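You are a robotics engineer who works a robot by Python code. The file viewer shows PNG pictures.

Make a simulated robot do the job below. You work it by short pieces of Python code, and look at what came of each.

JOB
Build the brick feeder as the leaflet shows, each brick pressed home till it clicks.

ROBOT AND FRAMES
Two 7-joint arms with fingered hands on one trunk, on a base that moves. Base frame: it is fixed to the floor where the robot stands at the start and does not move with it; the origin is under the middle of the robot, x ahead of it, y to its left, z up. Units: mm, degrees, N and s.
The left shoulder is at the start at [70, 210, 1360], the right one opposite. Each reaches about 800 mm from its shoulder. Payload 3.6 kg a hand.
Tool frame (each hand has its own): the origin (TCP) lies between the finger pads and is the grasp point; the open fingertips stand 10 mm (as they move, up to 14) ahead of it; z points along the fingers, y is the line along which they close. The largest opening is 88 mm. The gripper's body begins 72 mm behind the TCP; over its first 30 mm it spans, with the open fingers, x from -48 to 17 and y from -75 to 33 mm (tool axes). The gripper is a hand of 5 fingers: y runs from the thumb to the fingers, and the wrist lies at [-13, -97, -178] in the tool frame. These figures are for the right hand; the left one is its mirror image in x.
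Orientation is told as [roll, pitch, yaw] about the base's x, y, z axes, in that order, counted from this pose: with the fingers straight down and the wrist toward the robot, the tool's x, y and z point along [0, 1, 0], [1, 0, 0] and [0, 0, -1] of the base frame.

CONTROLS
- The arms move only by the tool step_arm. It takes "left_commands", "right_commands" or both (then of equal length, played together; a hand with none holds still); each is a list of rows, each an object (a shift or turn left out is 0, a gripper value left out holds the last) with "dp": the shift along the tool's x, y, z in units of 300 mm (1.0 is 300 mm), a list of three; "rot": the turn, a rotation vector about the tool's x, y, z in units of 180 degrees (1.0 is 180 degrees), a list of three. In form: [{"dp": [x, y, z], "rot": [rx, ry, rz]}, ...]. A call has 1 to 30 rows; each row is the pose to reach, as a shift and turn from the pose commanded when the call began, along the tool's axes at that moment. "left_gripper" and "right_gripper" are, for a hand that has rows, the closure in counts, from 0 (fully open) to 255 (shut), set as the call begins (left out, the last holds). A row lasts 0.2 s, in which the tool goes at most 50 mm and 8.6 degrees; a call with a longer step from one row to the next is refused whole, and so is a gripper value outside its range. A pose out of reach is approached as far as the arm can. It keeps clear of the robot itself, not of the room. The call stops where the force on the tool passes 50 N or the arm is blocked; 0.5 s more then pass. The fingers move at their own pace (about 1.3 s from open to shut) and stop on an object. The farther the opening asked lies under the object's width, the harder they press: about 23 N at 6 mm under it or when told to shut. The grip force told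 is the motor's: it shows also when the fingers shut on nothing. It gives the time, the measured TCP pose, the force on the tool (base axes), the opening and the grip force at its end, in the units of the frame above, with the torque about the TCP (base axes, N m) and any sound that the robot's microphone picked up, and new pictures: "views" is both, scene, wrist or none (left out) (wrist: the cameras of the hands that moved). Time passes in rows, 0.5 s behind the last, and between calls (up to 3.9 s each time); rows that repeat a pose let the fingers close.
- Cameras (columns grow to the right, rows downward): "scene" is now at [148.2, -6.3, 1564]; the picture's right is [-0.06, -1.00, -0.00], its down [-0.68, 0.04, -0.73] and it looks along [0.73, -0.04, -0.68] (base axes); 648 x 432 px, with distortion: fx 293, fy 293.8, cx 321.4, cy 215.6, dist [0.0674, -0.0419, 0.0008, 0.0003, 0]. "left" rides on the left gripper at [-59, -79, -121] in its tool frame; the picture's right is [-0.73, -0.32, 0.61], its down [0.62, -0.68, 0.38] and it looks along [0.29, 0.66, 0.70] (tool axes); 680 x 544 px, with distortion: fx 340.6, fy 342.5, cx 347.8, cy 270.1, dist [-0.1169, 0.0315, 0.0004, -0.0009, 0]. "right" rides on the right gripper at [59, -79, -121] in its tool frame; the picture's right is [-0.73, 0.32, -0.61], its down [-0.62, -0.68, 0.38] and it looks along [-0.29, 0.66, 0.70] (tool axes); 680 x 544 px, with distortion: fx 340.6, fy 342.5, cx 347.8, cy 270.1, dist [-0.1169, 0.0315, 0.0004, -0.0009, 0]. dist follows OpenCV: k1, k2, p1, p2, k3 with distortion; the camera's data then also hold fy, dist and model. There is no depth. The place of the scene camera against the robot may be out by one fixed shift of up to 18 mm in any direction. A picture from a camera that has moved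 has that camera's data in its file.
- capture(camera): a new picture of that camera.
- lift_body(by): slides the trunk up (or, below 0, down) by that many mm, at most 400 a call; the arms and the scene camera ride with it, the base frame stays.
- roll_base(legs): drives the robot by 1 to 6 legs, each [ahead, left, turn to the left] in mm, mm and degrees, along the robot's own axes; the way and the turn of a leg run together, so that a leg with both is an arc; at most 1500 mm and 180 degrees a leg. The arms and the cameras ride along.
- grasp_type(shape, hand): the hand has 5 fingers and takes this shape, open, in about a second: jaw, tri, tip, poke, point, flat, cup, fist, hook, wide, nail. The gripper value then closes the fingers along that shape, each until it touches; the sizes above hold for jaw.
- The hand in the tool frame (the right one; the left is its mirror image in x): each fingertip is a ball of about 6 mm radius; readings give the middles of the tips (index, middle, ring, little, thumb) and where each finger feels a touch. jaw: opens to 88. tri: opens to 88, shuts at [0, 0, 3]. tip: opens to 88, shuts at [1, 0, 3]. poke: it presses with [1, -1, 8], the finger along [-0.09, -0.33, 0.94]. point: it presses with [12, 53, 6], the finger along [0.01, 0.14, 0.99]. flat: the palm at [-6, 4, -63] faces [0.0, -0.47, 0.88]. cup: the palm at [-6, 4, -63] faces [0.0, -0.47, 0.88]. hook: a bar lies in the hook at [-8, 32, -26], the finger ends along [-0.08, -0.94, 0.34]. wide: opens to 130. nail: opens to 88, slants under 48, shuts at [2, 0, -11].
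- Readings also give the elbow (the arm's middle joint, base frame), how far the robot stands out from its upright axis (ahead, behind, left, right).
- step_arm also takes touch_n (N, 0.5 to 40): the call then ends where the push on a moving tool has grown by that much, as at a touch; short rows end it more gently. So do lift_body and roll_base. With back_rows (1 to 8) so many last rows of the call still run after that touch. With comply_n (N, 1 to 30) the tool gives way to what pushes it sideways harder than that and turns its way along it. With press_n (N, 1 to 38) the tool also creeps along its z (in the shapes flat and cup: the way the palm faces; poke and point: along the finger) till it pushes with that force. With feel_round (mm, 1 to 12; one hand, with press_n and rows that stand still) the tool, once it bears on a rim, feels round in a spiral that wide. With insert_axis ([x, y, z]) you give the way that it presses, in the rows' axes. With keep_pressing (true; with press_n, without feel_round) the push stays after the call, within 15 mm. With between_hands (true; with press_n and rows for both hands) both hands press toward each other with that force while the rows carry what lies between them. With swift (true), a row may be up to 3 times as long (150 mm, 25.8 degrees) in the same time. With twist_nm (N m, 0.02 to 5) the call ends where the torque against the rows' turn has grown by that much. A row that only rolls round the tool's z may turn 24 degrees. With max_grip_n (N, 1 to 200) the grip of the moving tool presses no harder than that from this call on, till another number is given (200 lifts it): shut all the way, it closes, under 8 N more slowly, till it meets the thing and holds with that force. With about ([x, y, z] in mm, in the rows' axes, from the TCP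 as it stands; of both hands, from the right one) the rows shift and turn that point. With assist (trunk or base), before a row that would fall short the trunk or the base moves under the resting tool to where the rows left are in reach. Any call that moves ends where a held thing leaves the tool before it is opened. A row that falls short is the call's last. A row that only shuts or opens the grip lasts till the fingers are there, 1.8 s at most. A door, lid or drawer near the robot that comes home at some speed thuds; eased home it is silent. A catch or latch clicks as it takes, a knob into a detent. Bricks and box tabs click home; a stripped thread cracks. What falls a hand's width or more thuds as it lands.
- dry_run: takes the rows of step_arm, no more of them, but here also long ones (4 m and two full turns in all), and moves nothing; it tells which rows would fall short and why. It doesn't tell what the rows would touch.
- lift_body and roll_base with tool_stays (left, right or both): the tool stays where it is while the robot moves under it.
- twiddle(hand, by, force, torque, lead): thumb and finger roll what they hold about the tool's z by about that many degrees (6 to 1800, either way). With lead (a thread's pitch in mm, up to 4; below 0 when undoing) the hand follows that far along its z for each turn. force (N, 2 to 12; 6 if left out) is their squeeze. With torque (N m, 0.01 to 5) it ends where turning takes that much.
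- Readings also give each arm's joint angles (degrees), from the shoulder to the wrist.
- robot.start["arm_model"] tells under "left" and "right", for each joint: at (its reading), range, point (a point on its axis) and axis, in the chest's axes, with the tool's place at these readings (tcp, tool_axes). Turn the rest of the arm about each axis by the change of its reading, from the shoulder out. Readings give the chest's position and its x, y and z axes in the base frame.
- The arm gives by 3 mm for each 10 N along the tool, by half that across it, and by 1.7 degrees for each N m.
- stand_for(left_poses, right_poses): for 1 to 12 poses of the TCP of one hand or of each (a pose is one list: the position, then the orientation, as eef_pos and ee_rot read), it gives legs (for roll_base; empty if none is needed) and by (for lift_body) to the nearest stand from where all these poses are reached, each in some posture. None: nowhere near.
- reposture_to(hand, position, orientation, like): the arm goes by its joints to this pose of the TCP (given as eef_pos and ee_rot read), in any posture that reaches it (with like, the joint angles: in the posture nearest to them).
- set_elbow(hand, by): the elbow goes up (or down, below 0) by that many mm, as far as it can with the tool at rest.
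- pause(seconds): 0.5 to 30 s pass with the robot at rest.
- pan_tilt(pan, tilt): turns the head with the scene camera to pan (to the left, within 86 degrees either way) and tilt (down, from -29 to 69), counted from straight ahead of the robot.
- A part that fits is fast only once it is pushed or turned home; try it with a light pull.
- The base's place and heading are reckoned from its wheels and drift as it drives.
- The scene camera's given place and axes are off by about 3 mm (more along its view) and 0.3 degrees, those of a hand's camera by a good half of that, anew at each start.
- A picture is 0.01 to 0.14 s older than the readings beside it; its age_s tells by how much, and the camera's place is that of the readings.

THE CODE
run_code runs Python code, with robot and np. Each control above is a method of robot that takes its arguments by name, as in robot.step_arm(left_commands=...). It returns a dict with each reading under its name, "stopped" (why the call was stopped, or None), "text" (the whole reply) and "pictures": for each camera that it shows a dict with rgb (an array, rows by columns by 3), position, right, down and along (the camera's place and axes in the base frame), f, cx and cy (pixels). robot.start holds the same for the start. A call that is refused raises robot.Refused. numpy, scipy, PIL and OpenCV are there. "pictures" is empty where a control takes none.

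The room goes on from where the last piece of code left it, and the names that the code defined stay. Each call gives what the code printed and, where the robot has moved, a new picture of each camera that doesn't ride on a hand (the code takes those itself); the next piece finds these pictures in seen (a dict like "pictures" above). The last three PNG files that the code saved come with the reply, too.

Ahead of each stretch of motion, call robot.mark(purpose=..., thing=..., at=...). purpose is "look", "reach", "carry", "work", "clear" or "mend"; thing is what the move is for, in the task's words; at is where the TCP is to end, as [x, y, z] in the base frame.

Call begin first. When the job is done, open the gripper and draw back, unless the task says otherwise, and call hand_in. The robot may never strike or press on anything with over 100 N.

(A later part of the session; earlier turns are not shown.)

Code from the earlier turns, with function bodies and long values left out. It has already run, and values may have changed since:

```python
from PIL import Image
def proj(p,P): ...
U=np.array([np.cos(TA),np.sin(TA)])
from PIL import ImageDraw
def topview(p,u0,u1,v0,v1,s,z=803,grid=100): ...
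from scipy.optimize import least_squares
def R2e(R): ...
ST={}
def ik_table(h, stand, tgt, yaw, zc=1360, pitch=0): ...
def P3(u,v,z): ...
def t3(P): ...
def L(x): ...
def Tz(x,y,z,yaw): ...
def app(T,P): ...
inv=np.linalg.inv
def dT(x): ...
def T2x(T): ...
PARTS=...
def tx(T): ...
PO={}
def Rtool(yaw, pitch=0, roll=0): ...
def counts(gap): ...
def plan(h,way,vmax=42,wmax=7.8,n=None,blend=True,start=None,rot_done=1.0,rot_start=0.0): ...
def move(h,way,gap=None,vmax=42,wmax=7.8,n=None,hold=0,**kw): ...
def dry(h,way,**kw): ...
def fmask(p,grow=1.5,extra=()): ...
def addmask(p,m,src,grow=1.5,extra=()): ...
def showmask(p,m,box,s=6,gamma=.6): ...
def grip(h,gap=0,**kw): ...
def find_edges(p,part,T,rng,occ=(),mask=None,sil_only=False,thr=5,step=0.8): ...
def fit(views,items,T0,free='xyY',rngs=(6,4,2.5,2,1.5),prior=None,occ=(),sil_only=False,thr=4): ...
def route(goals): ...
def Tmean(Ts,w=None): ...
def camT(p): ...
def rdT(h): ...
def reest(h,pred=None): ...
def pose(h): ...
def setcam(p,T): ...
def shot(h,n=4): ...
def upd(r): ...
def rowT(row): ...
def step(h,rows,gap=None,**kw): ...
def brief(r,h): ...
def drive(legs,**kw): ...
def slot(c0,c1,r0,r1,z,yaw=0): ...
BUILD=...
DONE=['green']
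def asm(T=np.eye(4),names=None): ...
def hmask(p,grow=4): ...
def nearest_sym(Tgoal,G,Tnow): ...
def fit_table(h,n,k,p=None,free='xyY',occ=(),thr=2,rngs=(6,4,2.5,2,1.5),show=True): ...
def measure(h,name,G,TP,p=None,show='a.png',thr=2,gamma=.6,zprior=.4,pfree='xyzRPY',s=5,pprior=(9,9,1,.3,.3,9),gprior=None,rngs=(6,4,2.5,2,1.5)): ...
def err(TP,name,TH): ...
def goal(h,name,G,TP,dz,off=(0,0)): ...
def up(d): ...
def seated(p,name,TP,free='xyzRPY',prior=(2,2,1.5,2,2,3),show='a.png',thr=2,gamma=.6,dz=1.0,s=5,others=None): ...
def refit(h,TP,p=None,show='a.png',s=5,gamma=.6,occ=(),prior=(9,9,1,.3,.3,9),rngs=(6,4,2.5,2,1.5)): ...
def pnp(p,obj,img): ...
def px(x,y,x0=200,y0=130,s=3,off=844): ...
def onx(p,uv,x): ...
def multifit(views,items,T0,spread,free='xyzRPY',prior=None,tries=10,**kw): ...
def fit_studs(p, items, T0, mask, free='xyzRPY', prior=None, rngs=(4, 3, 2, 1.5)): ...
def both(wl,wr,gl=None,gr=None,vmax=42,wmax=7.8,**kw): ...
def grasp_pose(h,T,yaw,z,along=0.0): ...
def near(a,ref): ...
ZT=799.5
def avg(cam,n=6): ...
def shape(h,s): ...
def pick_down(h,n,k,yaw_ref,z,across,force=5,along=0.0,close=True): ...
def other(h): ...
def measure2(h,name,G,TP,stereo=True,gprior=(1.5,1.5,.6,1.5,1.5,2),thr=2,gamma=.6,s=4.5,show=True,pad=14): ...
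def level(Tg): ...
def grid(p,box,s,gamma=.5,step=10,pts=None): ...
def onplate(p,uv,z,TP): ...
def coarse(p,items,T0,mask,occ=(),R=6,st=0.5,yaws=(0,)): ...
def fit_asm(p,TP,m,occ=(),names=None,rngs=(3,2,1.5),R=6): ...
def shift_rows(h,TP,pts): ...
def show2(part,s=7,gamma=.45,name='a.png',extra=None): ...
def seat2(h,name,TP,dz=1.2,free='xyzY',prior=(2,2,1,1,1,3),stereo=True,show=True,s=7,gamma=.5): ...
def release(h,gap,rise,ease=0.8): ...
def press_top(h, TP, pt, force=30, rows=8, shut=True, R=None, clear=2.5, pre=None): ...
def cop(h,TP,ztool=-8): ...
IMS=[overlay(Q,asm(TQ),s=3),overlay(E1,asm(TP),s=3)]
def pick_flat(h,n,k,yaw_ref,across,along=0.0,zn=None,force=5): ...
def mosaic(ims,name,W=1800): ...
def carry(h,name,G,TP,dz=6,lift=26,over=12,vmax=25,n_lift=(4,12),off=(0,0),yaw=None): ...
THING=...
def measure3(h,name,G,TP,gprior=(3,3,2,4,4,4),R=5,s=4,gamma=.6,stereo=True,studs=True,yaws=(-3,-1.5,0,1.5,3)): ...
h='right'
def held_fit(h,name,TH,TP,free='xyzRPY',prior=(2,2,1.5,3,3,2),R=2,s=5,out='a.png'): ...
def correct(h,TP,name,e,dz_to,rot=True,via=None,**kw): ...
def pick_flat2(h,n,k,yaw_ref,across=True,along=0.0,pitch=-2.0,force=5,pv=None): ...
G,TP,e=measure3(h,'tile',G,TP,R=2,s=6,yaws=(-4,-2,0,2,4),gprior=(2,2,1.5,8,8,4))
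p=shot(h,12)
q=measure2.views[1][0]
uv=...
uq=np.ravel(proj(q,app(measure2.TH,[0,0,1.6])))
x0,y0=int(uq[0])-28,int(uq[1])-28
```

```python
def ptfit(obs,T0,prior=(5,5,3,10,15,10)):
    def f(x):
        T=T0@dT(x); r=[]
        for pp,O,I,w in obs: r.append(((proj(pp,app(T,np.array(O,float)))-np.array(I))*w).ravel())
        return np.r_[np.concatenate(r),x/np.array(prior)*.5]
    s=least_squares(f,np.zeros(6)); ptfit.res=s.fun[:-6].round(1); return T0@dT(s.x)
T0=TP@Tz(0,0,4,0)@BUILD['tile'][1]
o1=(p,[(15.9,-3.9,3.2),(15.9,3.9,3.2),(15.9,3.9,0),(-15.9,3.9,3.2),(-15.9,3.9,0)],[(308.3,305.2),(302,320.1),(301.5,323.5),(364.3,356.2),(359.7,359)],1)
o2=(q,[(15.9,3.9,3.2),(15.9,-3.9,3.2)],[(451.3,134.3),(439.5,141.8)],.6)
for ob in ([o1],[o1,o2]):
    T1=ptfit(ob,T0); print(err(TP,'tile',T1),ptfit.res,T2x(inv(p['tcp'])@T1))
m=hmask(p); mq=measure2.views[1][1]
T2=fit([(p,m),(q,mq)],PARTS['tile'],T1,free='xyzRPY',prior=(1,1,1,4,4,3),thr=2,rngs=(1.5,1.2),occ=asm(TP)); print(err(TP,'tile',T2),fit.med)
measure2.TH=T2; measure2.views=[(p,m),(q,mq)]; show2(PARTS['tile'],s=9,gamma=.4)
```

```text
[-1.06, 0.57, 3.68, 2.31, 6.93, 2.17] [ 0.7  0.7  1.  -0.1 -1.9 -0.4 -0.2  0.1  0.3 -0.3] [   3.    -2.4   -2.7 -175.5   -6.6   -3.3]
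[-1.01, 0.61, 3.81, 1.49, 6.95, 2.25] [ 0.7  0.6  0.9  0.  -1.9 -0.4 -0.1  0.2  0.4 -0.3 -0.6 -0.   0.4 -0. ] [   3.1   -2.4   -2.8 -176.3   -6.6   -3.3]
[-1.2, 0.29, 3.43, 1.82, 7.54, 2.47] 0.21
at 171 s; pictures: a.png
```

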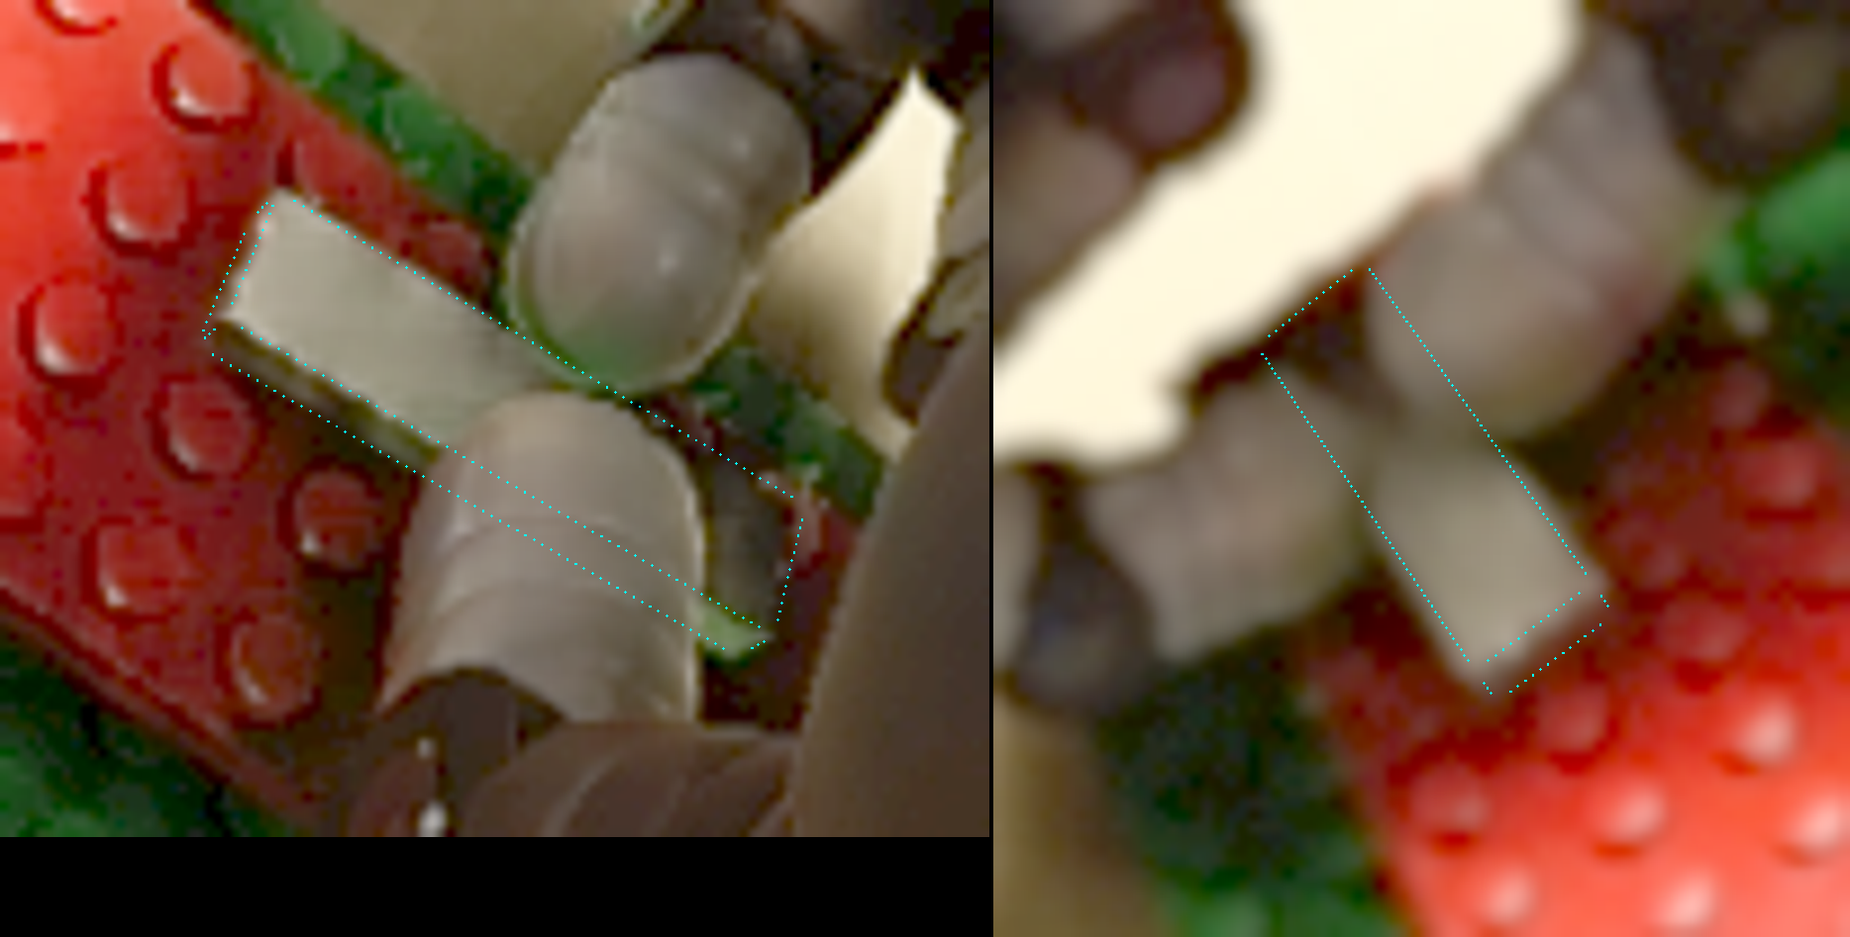

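```python
robot.mark(purpose="carry",thing=THING['tile'],at=L(pose(h)[0]+[0,0,-3]))
correct(h,TP,'tile',[-.8,.4,4.0,0,0,2.4],1.2,via=[4.3,3.2,2.1])
print(ST[h+'_fingertips'],ST.get(h+'_touch'))
def views2(h,TP,occ=(),n=8,R=3):
    p=shot(h,n); m=hmask(p); TP2=fit_asm(p,TP,m,occ,R=R); print(' asm',tx(TP2),fit.med,fit.n,'moved',fit.x)
    q=shot(other(h),n); mq=addmask(q,hmask(q).astype(np.uint8),p,3); TQ=fit_asm(q,TP2,mq,occ)
    setcam(q,TP2@inv(TQ)@camT(q)); q['tcp']=TP2@inv(TQ)@q['tcp']; mq=addmask(q,hmask(q).astype(np.uint8),p,3)
    return TP2,[(p,m),(q,mq)]
def check(h,name,TP,e0=(0,0,1.4,0,0,0),prior=(1.5,1.5,1,3,3,3),rngs=(2.5,1.8,1.2),s=9,gamma=.4,free='xyzRPY',out='a.png',extra=False):
    part=PARTS[BUILD[name][0]]; mk=lambda TP: TP@Tz(*e0[:3],0)@BUILD[name][1]@dT(np.r_[0,0,0,e0[3:]])
    TP,vs=views2(h,TP,[(part,mk(TP))])
    T=fit(vs,part,mk(TP),free=free,prior=prior,thr=2,rngs=rngs,occ=asm(TP)); e=err(TP,name,T)
    print(' ',name,'ERR',e,fit.med,[len(E[1]) for E in fit.E],'sd',fit.sd,'in tool',T2x(inv(vs[0][0]['tcp'])@T))
    measure2.views=vs; measure2.TH=T; show2(part,s=s,gamma=gamma,name=out,extra=asm(TP) if extra else None)
    return TP,np.array(e)
TP,e=check(h,'tile',TP)
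```

```text
right t 171.9 uvz [813.3 100.5 813.5] rpy [ 0.2 -1.9 -0.4] F [-0.3, -0.7, 3.6] gap 1.8 grip 4.5 stop None []
[[3.8, 5.8, -10.7], [-6.9, -2.8, -47.5], [-22.0, -3.6, -53.1], [-30.8, -4.6, -58.4], [1.4, -10.5, -12.1]] [[0.1, 1.1, -4.9], None, None, None, [-0.1, -7.1, -5.9]]
 asm [824.4  94.1 798.9   0.2  -0.5  92.6] 0.13 575 moved [ 0.3 -0.4 -0.3  0.1 -0.   0.2]
  tile ERR [-0.37, -0.26, 0.94, 1.25, 0.12, 0.67] 0.26 [60, 50] sd [0.1 0.1 0.2 1.3 1.1 0.6] in tool [   2.9   -1.7   -2.3 -176.7    0.2   -3.7]
at 172 s; pictures: scene, a.png
```

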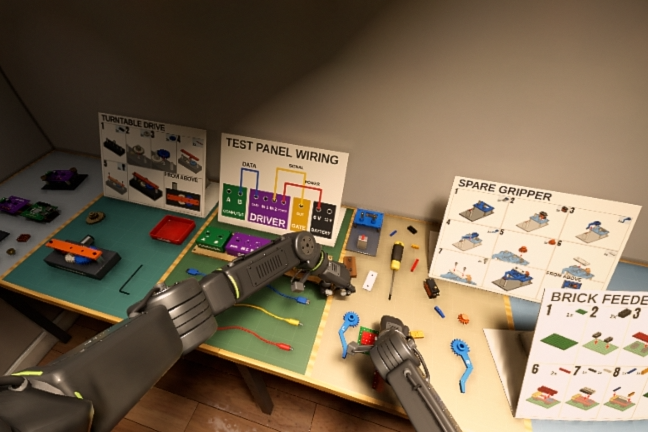

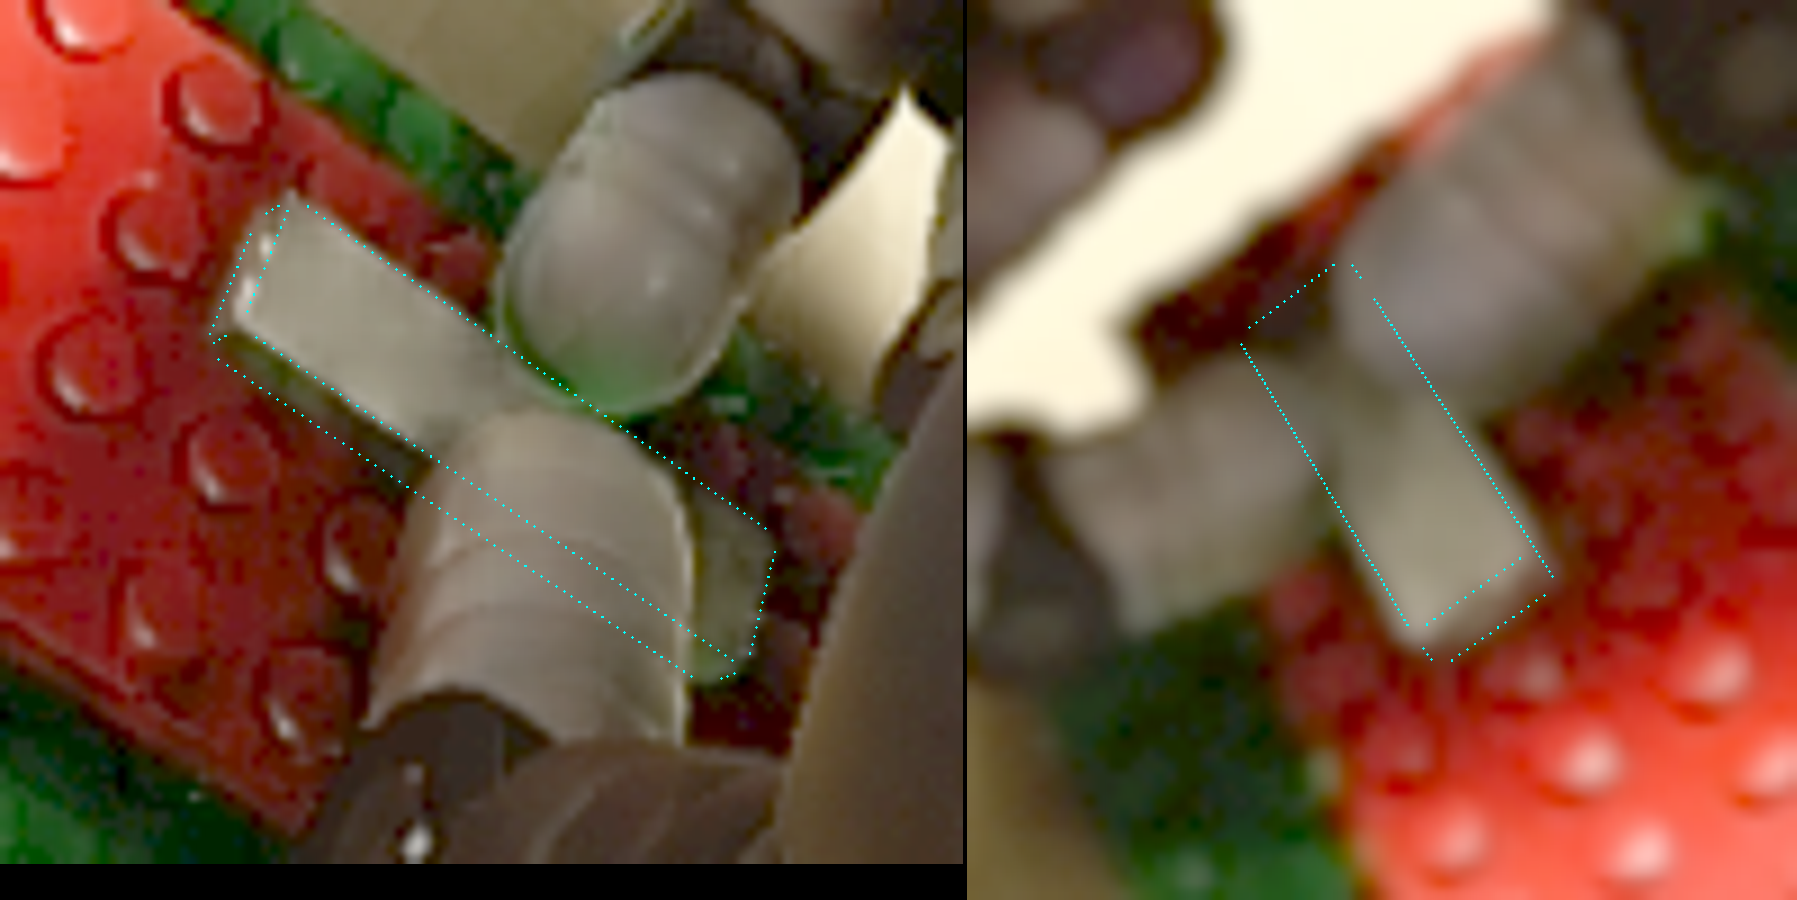

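```python
robot.mark(purpose="work",thing=THING['tile'],at=L(app(TP,[-10,-4,14])))
r=step(h,[up(1.2),up(1.6),up(4),up(6.5)],gap=11)
TP,e=check(h,'tile',TP,e0=(0,0,1.2,0,0,0))
```

```text
right t 173.2 uvz [812.7  99.2 817.6] rpy [ 0.2 -1.8 -0.3] F [0.1, 0.9, -0.6] gap 11.4 grip 0.1 stop None []
 asm [823.8  93.6 798.8   0.3  -0.5  92.7] 0.13 597 moved [-0.6  0.5 -0.1  0.1 -0.1  0.1]
  tile ERR [-0.1, 0.01, 1.01, 0.63, 0.47, -0.33] 0.18 [67, 88] sd [0.1 0.1 0.1 1.3 0.6 0.4] in tool [   3.    -1.1    1.9 -177.3   -0.1   -2.7]
at 173 s; pictures: scene, a.png
```

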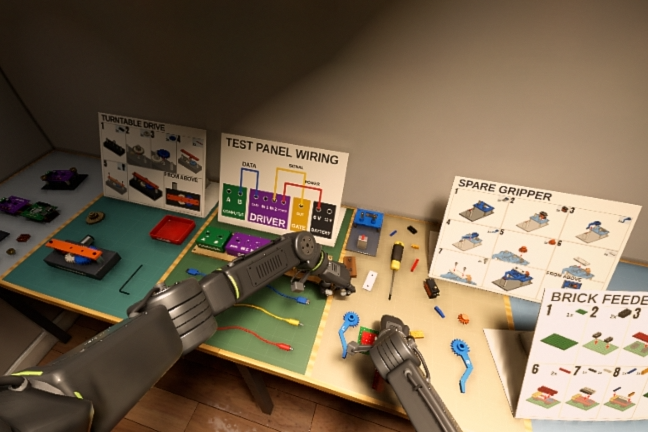

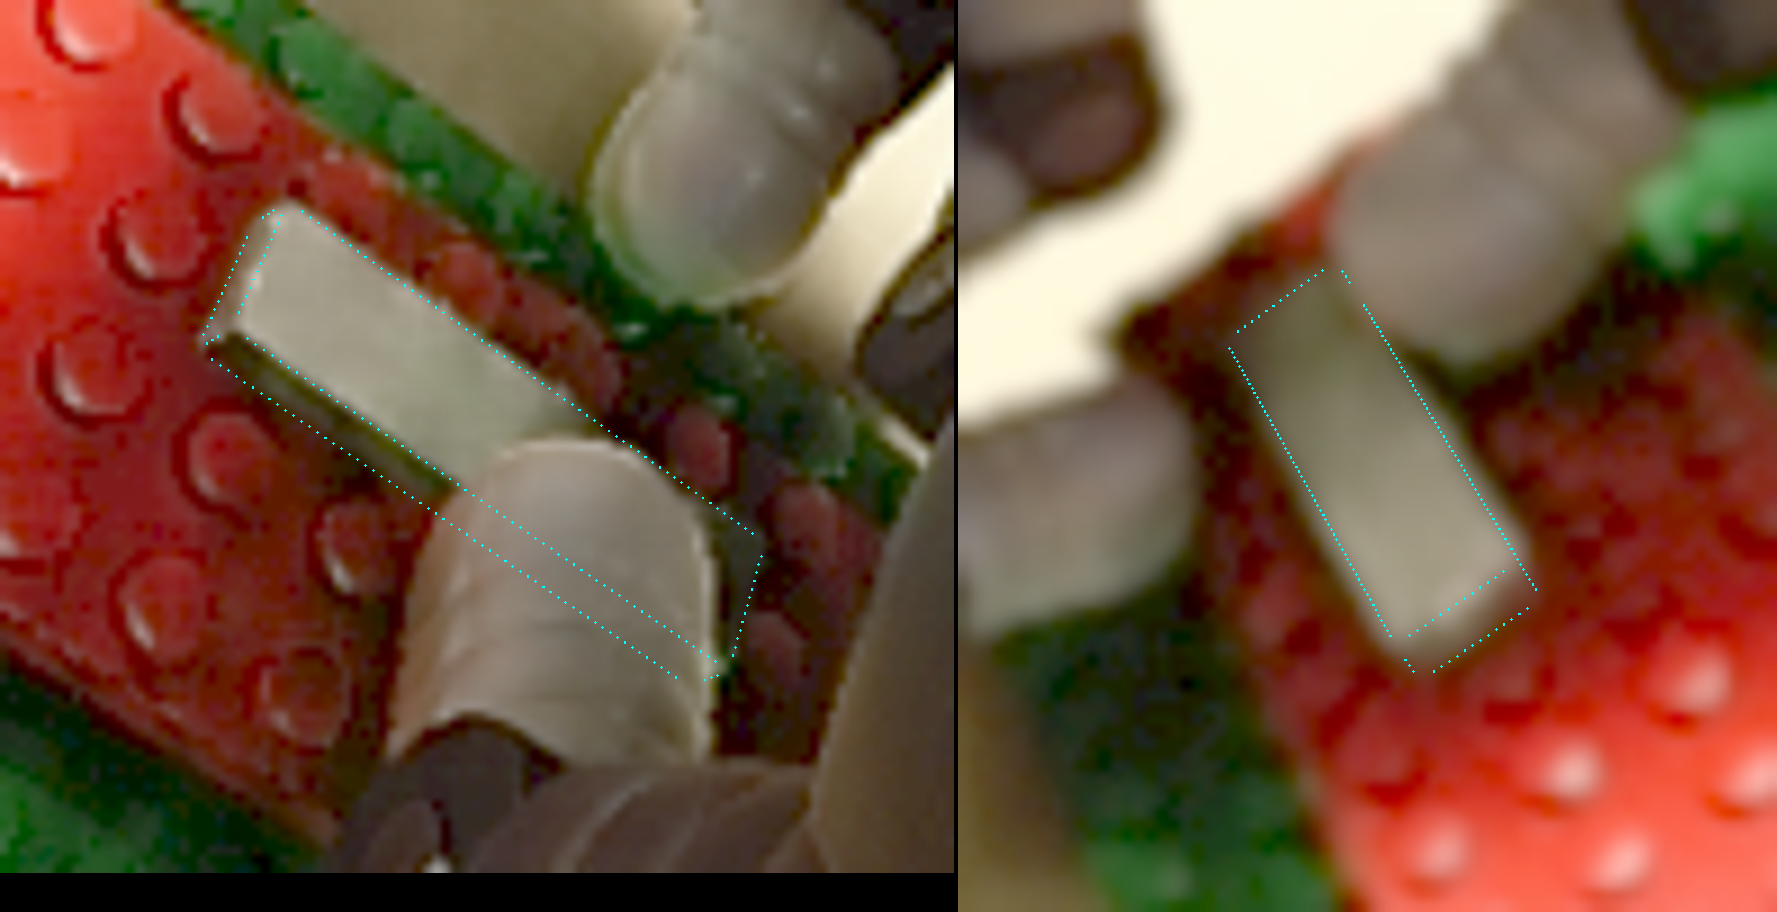

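```python
rows=shift_rows(h,TP,[(.3,.4,0)])*9
r=step(h,rows,gap=0,max_grip_n=8,press_n=26); print(ST[h+'_wrist_force'],ST.get(h+'_touch'),cop(h,TP),'click' in r['text'])
TP,e=check(h,'tile',TP,e0=(0,0,0.3,0,0,0))
```

```text
right t 175.7 uvz [814.6 100.6 812.8] rpy [ 0.7 -2.2 -0.3] F [-3.68, 1.24, 21.28] gap 1.7 grip 7.9 stop None ['heard: click']
[-4.6, 1.5, 25.6] [[5.6, -0.2, -9.1], None, None, None, [1.8, -4.1, -7.7]] [-7.2 -5. ] True
 asm [824.8  94.8 799.9   0.2  -0.6  92.7] 0.12 566 moved [ 1.  -1.2  1.1 -0.1 -0.   0. ]
  tile ERR [-0.06, -0.13, -0.2, 0.88, 0.67, 0.25] 0.21 [49, 44] sd [0.2 0.1 0.3 1.3 1.2 0.8] in tool [   2.3   -1.1   -2.9 -176.7   -0.7   -3.3]
at 176 s; pictures: scene, a.png
```

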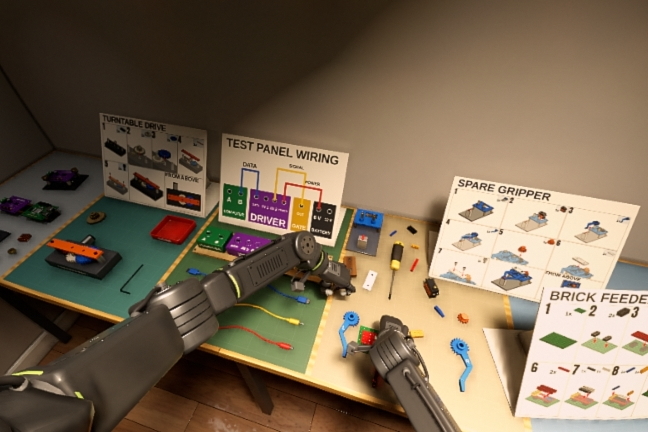

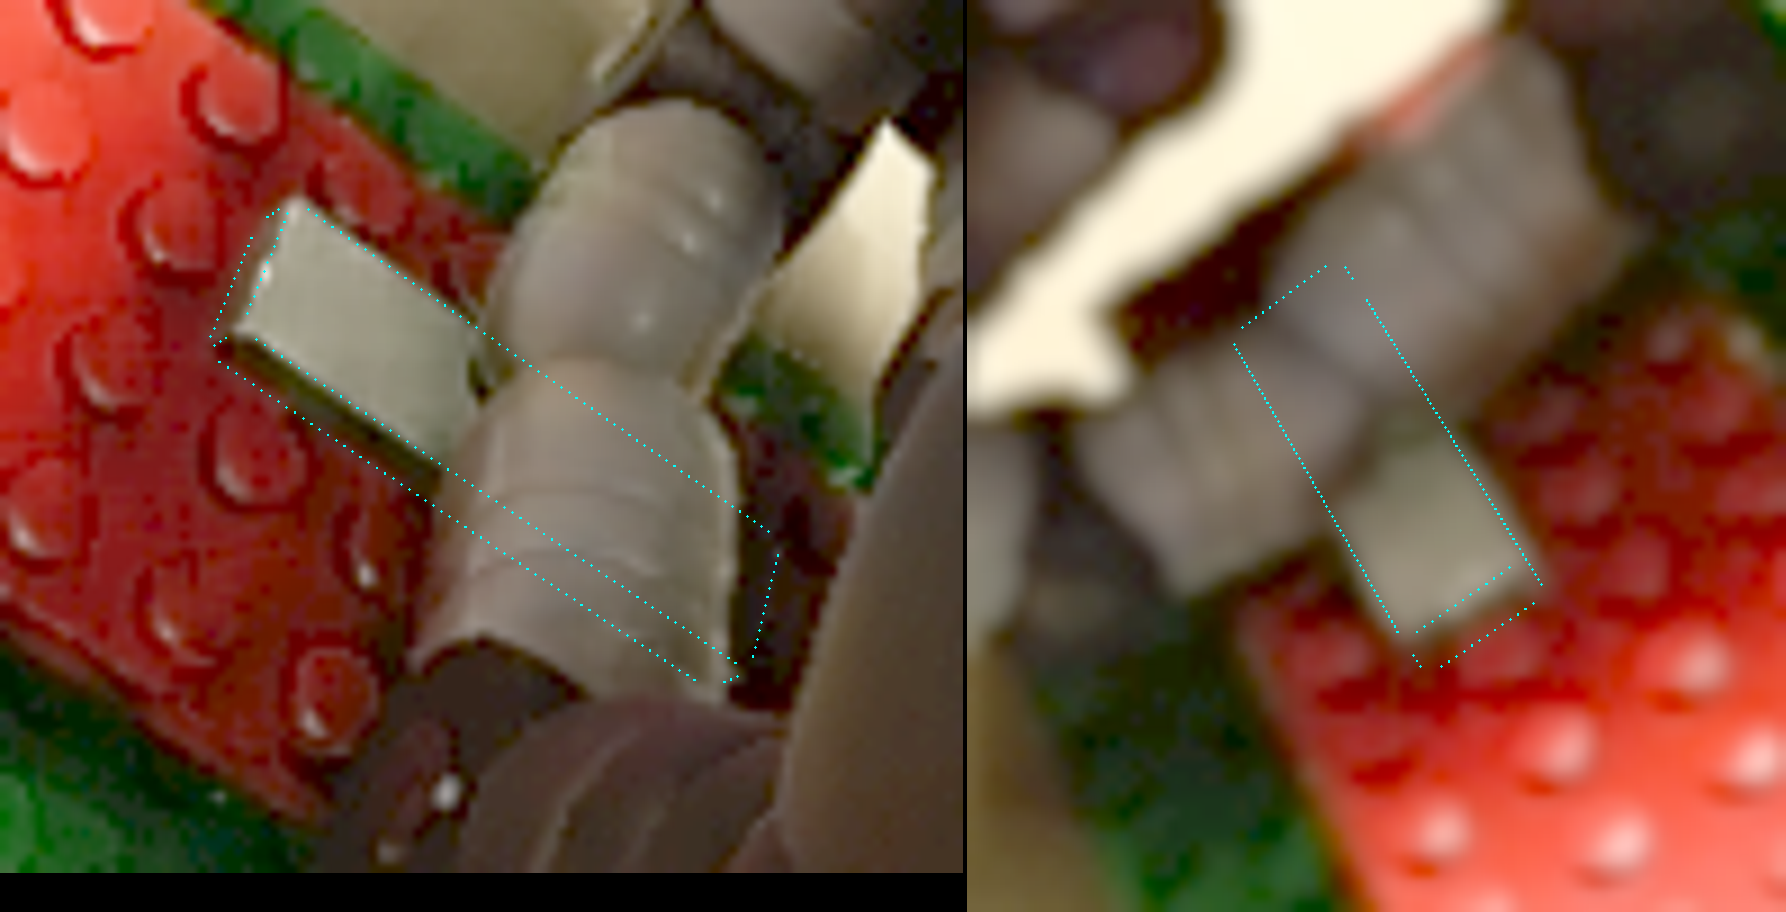

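```python
DONE.append('tile')
ps=shot('scene',6)
topview(ps,540,1020,-40,540,2.2,z=803,grid=50).save('a.png')
T=PO['slope']; c,R=grasp_pose(h,T,near(tx(T)[5]+90,-41),ZT-3,along=4)
p0,R0=pose(h)
dry(h,[(p0+[0,0,30],R0),(c+[0,0,35],R),(c,R)])
print(robot.stand_for(right_poses=[L(c)+L(R2e(R))])['text'])
print(ST['text'][-1500:])
```

```text
9 right hand would fall short: row 9 (row 9: the arm is stretched; short by 8.0 mm and 0.0 degrees; the last pose is in reach with the trunk moved by -100.0 mm; with assist the robot looks for a place from which the rows are in reach)
right fingertips at the last pose, as now bent (base frame): [[1022.0, 536.0, 799.0], [1012.0, 542.0, 835.0], [998.0, 547.0, 840.0], [989.0, 549.0, 844.0], [1021.0, 545.0, 799.0]]
legs: [[75.0, 0.0, 0.0]]
by: -100.0
time: 175.7
left_eef_pos: [1203.2, 746.0, 855.2]
left_ee_rot: [0.2, 0.0, -131.2]
left_wrist_force: [0.1, 0.6, -0.4]
left_mean force: [0.04, -0.04, -0.04]
left_moment: [0.0, -0.02, 0.0]
left_finger_gap: 21.2
left_grasp_force: 0.0
left_shape: nail
left_fingertips: [[-2.6, 16.3, -10.3], [7.2, -3.4, -39.4], [21.4, -6.9, -46.8], [29.8, -7.5, -51.2], [-1.9, -17.3, -11.0]]
left_joint angles: [41.4, 17.3, -54.1, 48.3, 81.9, -53.9, -72.2]
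left_elbow: [1194.5, 1069.0, 1145.7]
right_eef_pos: [1056.7, 719.5, 812.6]
right_ee_rot: [0.7, -2.2, -56.6]
right_wrist_force: [-4.6, 1.5, 25.6]
right_mean force: [-3.68, 1.24, 21.28]
right_moment: [0.05, -0.06, 0.0]
right_finger_gap: 1.7
right_grasp_force: 7.9
right_shape: nail
right_fingertips: [[3.5, 2.9, -12.6], [-7.0, -1.8, -48.5], [-20.8, -5.5, -54.3], [-29.4, -6.2, -57.9], [2.0, -6.6, -12.8]]
right_touch: [[5.6, -0.2, -9.1], -, -, -, [1.8, -4.1, -7.7]]
right_joint angles: [9.8, 4.1, -38.9, 75.5, -20.7, -52.5, 52.7]
right_elbow: [717.4, 880.8, 1062.3]
right joints allow a turn about the tool's z of: [20.0, -60.0]
trunk travel left (down, up): [-896.0, 44.0]
robot x, y, heading: [802.3, 1126.6, -53.2]
stands out: [599.0, 267.0, 356.0, 286.0]
chest position: [802.2, 1127.9, 1358.9]
chest axes: [[0.5969, -0.8023, 0.001], [0.8023, 0.5969, -0.0002], [-0.0004, 0.0009, 1.0]]
head pan, tilt: [14.9, 45.0]
heard: click
at 176 s; pictures: scene, a.png
```

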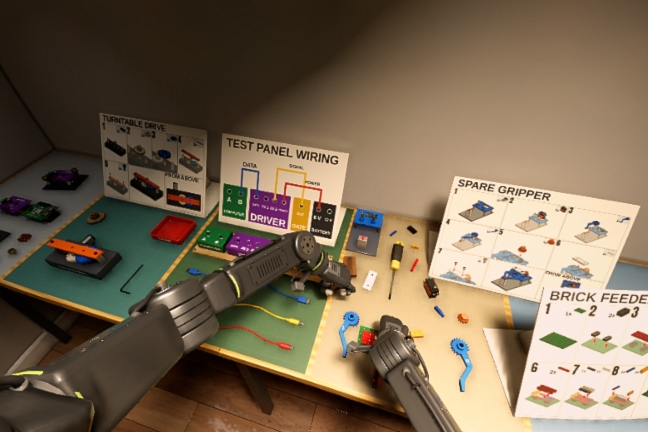

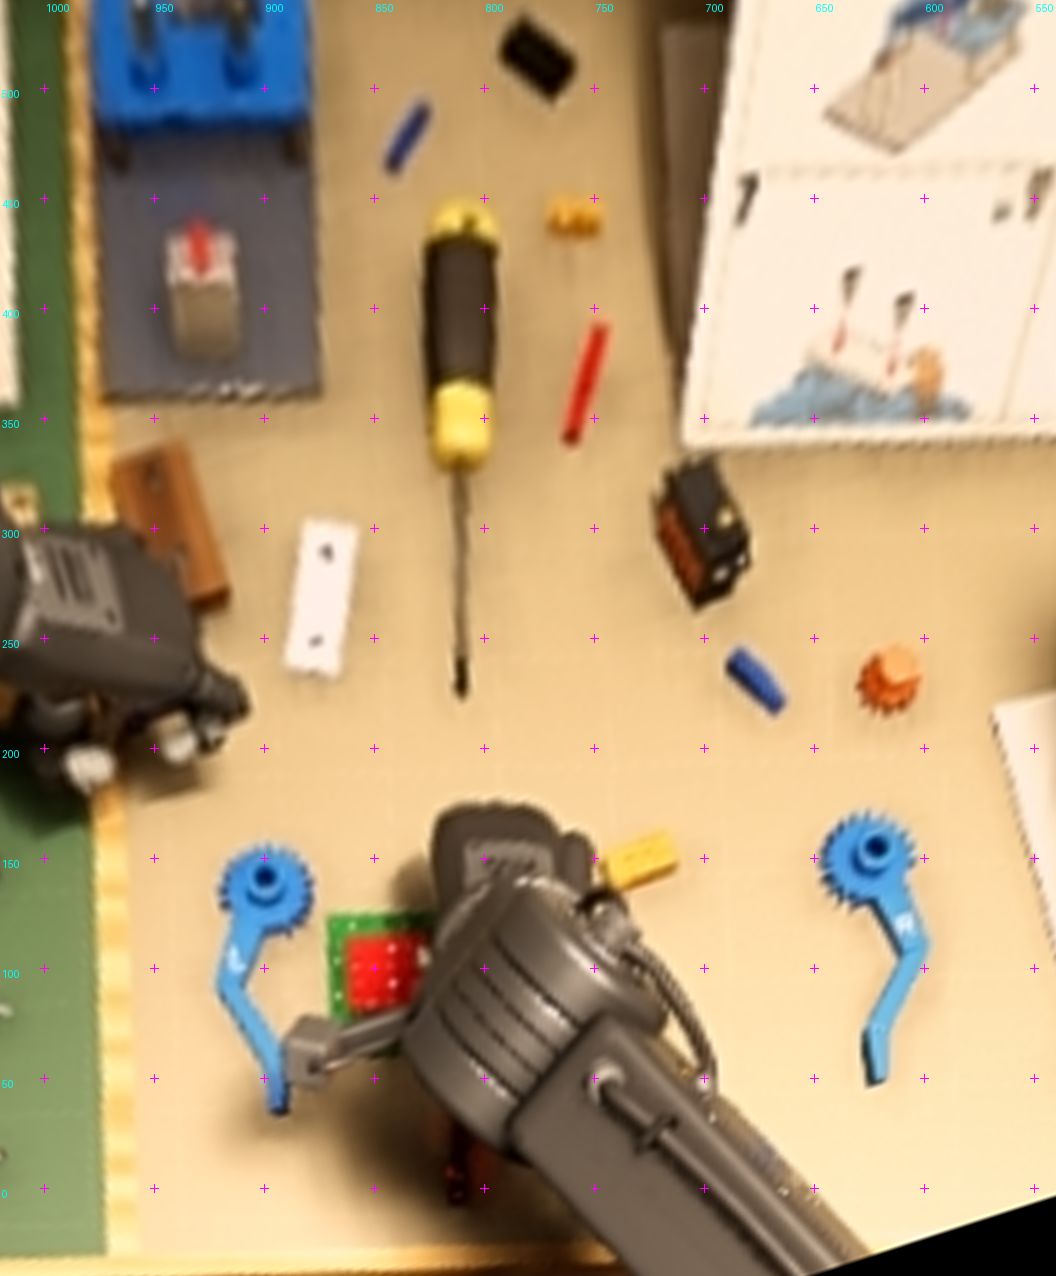

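```python
jobs=[('right','slope',(680,230,797),-41),('right','place',(840,100,815),3),('right','o24 ends',(735,146,797),22),('right','o24 ends2',(735,146,797),-68),('right','o24 e3',(735,146,797),112),('right','o24 place',(792,94,815),3),('right','o24 place90',(792,94,815),93),
('right','r18a',(813,25,797),88),('right','r18a-',(813,25,797),-92),('left','r18a',(813,25,797),-92),('left','w16',(974,200,797),-20),('left','w16 side',(974,200,797),-110),('left','w16 side2',(974,200,797),70),('left','pl-90',(832,92,825),-87),('left','pl0',(832,92,825),3)]
for stand in [(829,-379,3),(829,-330,3),(829,-280,3)]:
    print(stand)
    for hh,n,t,y in jobs:
        q,e,el,wr=ik_table(hh,stand,t,y); print('  ',hh,n,y,q,e,el.round())
```

```text
(829, -379, 3)
   right slope -41 [ 46.  -4. -47.  11. -10. -45.  91.] 1.0 [ 680.  -71. 1163.]
   right place 3 [ 20.   8. -56.  72. -11. -57.  62.] 0.0 [ 609. -178. 1078.]
   right o24 ends 22 [ 25.  22. -54.  67.  18. -34.  27.] 0.0 [ 538. -157. 1101.]
   right o24 ends2 -68 [ 31. -10. -27.  35. -32. -75. 109.] 0.0 [ 700. -128. 1116.]
   right o24 e3 112 [  50.    5.  -74.   11.  109.  -66. -122.] 22.4 [ 637.  -58. 1170.]
   right o24 place 3 [ 15.  14. -50.  80. -10. -55.  56.] 0.0 [ 575. -201. 1072.]
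   right o24 place90 93 [ 35.  18. -60.  55.  83. -52. -78.] 0.0 [ 560. -111. 1125.]
   right r18a 88 [ 25.  23. -61.  72.  70. -45. -61.] 0.0 [ 535. -158. 1102.]
   right r18a- -92 [  58.  -13. -134.   45.   80.  -80.  170.] 0.0 [ 725.  -68. 1186.]
   left r18a -92 [ 30.  10. -64.  60.  70. -49. -68.] 0.0 [1080. -161. 1100.]
   left w16 -20 [ 34.   9. -44.  40.  35. -28.  -4.] 0.0 [1081. -133. 1120.]
   left w16 side -110 [  55.    4.  -87.   11.  120.  -64. -123.] 71.9 [1049.  -70. 1184.]
   left w16 side2 70 [ 45. -18.  22.  11. -78. -58. 107.] 28.3 [ 969.  -91. 1171.]
   left pl-90 -87 [ 37.   8. -61.  51.  75. -51. -70.] 0.0 [1070. -127. 1123.]
   left pl0 3 [ 17.   2. -51.  72. -17. -59.  59.] 0.0 [1034. -212. 1072.]
(829, -330, 3)
   right slope -41 [ 27.   6. -38.  50. -18. -62.  86.] 0.0 [ 618.  -91. 1097.]
   right place 3 [  9.   7. -49.  82. -19. -59.  57.] 0.0 [ 608. -184. 1060.]
   right o24 ends 22 [ 17.  26. -52.  78.  10. -38.  33.] 0.0 [ 515. -145. 1092.]
   right o24 ends2 -68 [ 15. -15. -12.  56. -50. -77. 100.] 0.0 [ 714. -152. 1083.]
   right o24 e3 112 [  42.   15.  -65.   33.   96.  -65. -111.] 0.0 [ 583.  -35. 1144.]
   right o24 place 3 [  4.  13. -44.  89. -17. -57.  53.] 0.0 [ 575. -206. 1059.]
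   right o24 place90 93 [ 30.  25. -63.  71.  77. -49. -68.] 0.0 [ 524.  -91. 1116.]
   right r18a 88 [ 20.  28. -64.  82.  63. -42. -52.] 0.0 [ 511. -134. 1099.]
   right r18a- -92 [ -1. -22. -14.  62. -55. -80. 125.] 59.9 [ 745. -234. 1078.]
   left r18a -92 [ 24.  16. -66.  73.  63. -48. -59.] 0.0 [1107. -142. 1089.]
   left w16 -20 [ 24.  16. -43.  60.  24. -34.   7.] 0.0 [1115. -136. 1094.]
   left w16 side -110 [  52.    4.  -83.   11.  116.  -66. -124.] 38.2 [1050.  -27. 1175.]
   left w16 side2 70 [ 38. -10. -41.  24. -19. -71. 112.] 0.0 [ 983.  -68. 1138.]
   left pl-90 -87 [ 31.  15. -64.  68.  69. -50. -59.] 0.0 [1107. -108. 1108.]
   left pl0 3 [  6.   1. -46.  82. -24. -61.  54.] 0.0 [1031. -220. 1057.]
(829, -280, 3)
   right slope -41 [ 13.   3. -23.  66. -29. -65.  77.] 0.0 [ 626. -107. 1067.]
   right place 3 [ -2.   6. -45.  90. -26. -60.  55.] 0.0 [ 610. -188. 1053.]
   right o24 ends 22 [  9.  29. -51.  88.   3. -41.  38.] 0.0 [ 498. -132. 1087.]
   right o24 ends2 -68 [  3. -17. -11.  69. -54. -78.  96.] 0.0 [ 719. -160. 1071.]
   right o24 e3 112 [ 36.  26. -69.  57.  94. -59. -99.] 0.0 [ 524.  -18. 1133.]
   right o24 place 3 [ -6.  13. -41.  96. -23. -57.  52.] 0.0 [ 575. -207. 1056.]
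   right o24 place90 93 [ 24.  30. -64.  83.  71. -46. -60.] 0.0 [ 498.  -68. 1112.]
   right r18a 88 [ 16.  31. -67.  91.  54. -39. -43.] 0.0 [ 491. -107. 1098.]
   right r18a- -92 [-13. -22. -17.  74. -58. -80. 124.] 58.7 [ 744. -245. 1080.]
   left r18a -92 [ 19.  20. -68.  83.  55. -46. -51.] 0.0 [1128. -122. 1082.]
   left w16 -20 [ 14.  20. -41.  74.  18. -38.  13.] 0.0 [1136. -134. 1080.]
   left w16 side -110 [  48.    4.  -64.   11.   98.  -69. -125.] 4.8 [1052.   14. 1164.]
   left w16 side2 70 [ 18. -14. -14.  53. -47. -75.  98.] 0.0 [ 970. -103. 1086.]
   left pl-90 -87 [ 26.  21. -66.  80.  62. -48. -50.] 0.0 [1133.  -87. 1099.]
   left pl0 3 [ -4.   1. -44.  90. -31. -61.  52.] 0.0 [1028. -224. 1052.]
at 176 s; pictures: none, as the robot has not moved
```

```python
ims=[]
for n in ['S0','S1','S2','S3','S4','S5','SB','SB0','SB1','SC0']:
    s=globals()[n]
    if isinstance(s,dict) and 'rgb' in s:
        im=Image.fromarray((255*(s['rgb']/255.)**.6).astype(np.uint8)); d=ImageDraw.Draw(im); d.text((5,5),n+' '+str(t3(s['position']).round()),fill=(255,255,0))
        # footprint of the base area on the floor
        for v in (-100,0,100,200):
            pts=np.array([P3(u,v,0) for u in np.arange(530,1131,30)]); z=(pts-np.array(s['position']))@np.array(s['along'])
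            uv=proj(s,pts)
            for (x,y),zz in zip(uv,z):
                if zz>300 and 0<x<648 and 0<y<432: d.ellipse([x-1,y-1,x+1,y+1],fill=(0,255,255))
        ims.append(im)
mosaic(ims,'a.png',W=1960)
print({k:v for k,v in robot.start.items() if k in('stands out','robot x, y, heading')})
```

```text
{'robot x, y, heading': [2.1, -0.4, 0.4], 'stands out': [493.0, 267.0, 331.0, 487.0]}
at 176 s; pictures: a.png
```

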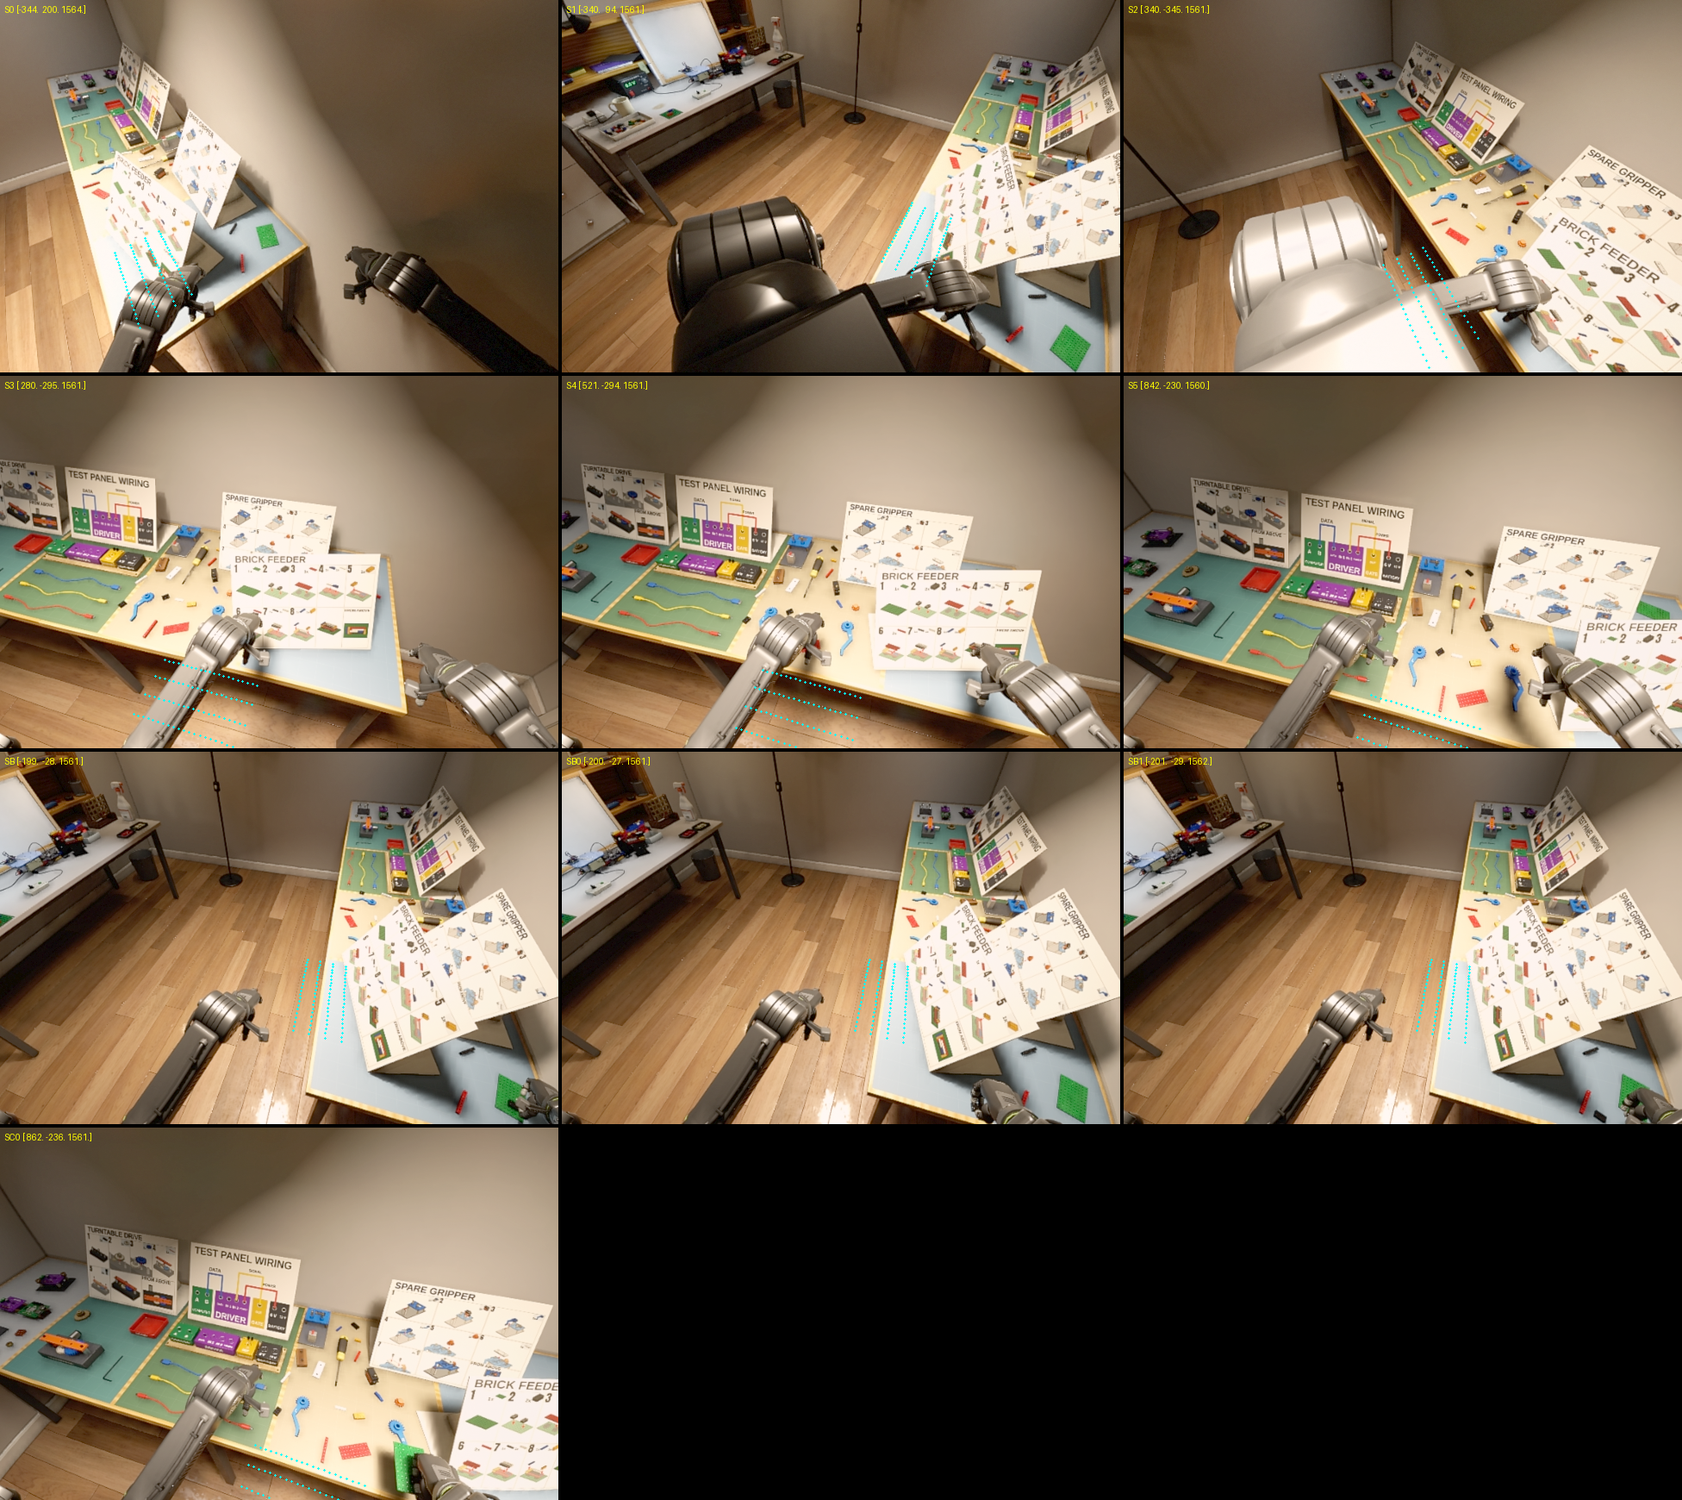

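```python
T=PO['slope']; yaw=near(tx(T)[5]+90,-41); c,R=grasp_pose(h,T,yaw,812,along=4)
robot.mark(purpose="clear",thing=THING['tile'],at=L(pose(h)[0]+[0,0,35]))
p0,R0=pose(h)
rows=[up(8),up(18)]+[dict(dp=L(R0.T@(np.array([0,0,z])+np.r_[U,0]*du)/300),rot=[0,0,0]) for z,du in ((32,-5),(44,-16),(48,-24))]
step(h,rows,gap=4)
robot.mark(purpose="reach",thing=THING['slope'],at=L(c+[0,0,-14]))
drive([[52,-3,0]])
p0,R0=pose(h)
move(h,[(c+[0,0,30],R),(c,R)],gap=18,vmax=35)
ok,p,T=fit_table(h,'slope','slope')
print(ST[h+'_fingertips'],ST.get(h+'_touch'))
mosaic(IMS+[Image.fromarray(p['rgb'])],'a.png'); IMS.clear()
```

```text
right t 177.2 uvz [791.3 101.5 850.8] rpy [ 0.3 -1.9 -0.4] F [0.8, -0.1, 0.2] gap 4.5 grip 0.1 stop None []
base [ 825.5 -322.7] 3.0 None
right t 179.0 uvz [790.4 151.8 851.2] rpy [ 0.3 -2.  -0.4] F [0.6, 0.2, -0.7] gap 4.5 grip 0.0 stop None []
right t 181.1 uvz [683.1 230.8 811.5] rpy [ -0.1  -0.  -40.8] F [0.0, 0.6, 0.8] gap 17.6 grip 0.1 stop None []
slope [680.5 227.3 799.5   0.    0.   46.6] 0.11 50 [0.49] in tool [  -4.2   -0.9   12.  -180.     0.1    2.6] OK
[[2.8, 14.8, -9.1], [-6.9, -3.6, -40.1], [-20.9, -5.9, -47.3], [-31.0, -7.5, -52.0], [1.7, -14.7, -11.3]] None
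at 181 s; pictures: scene, a.png
```

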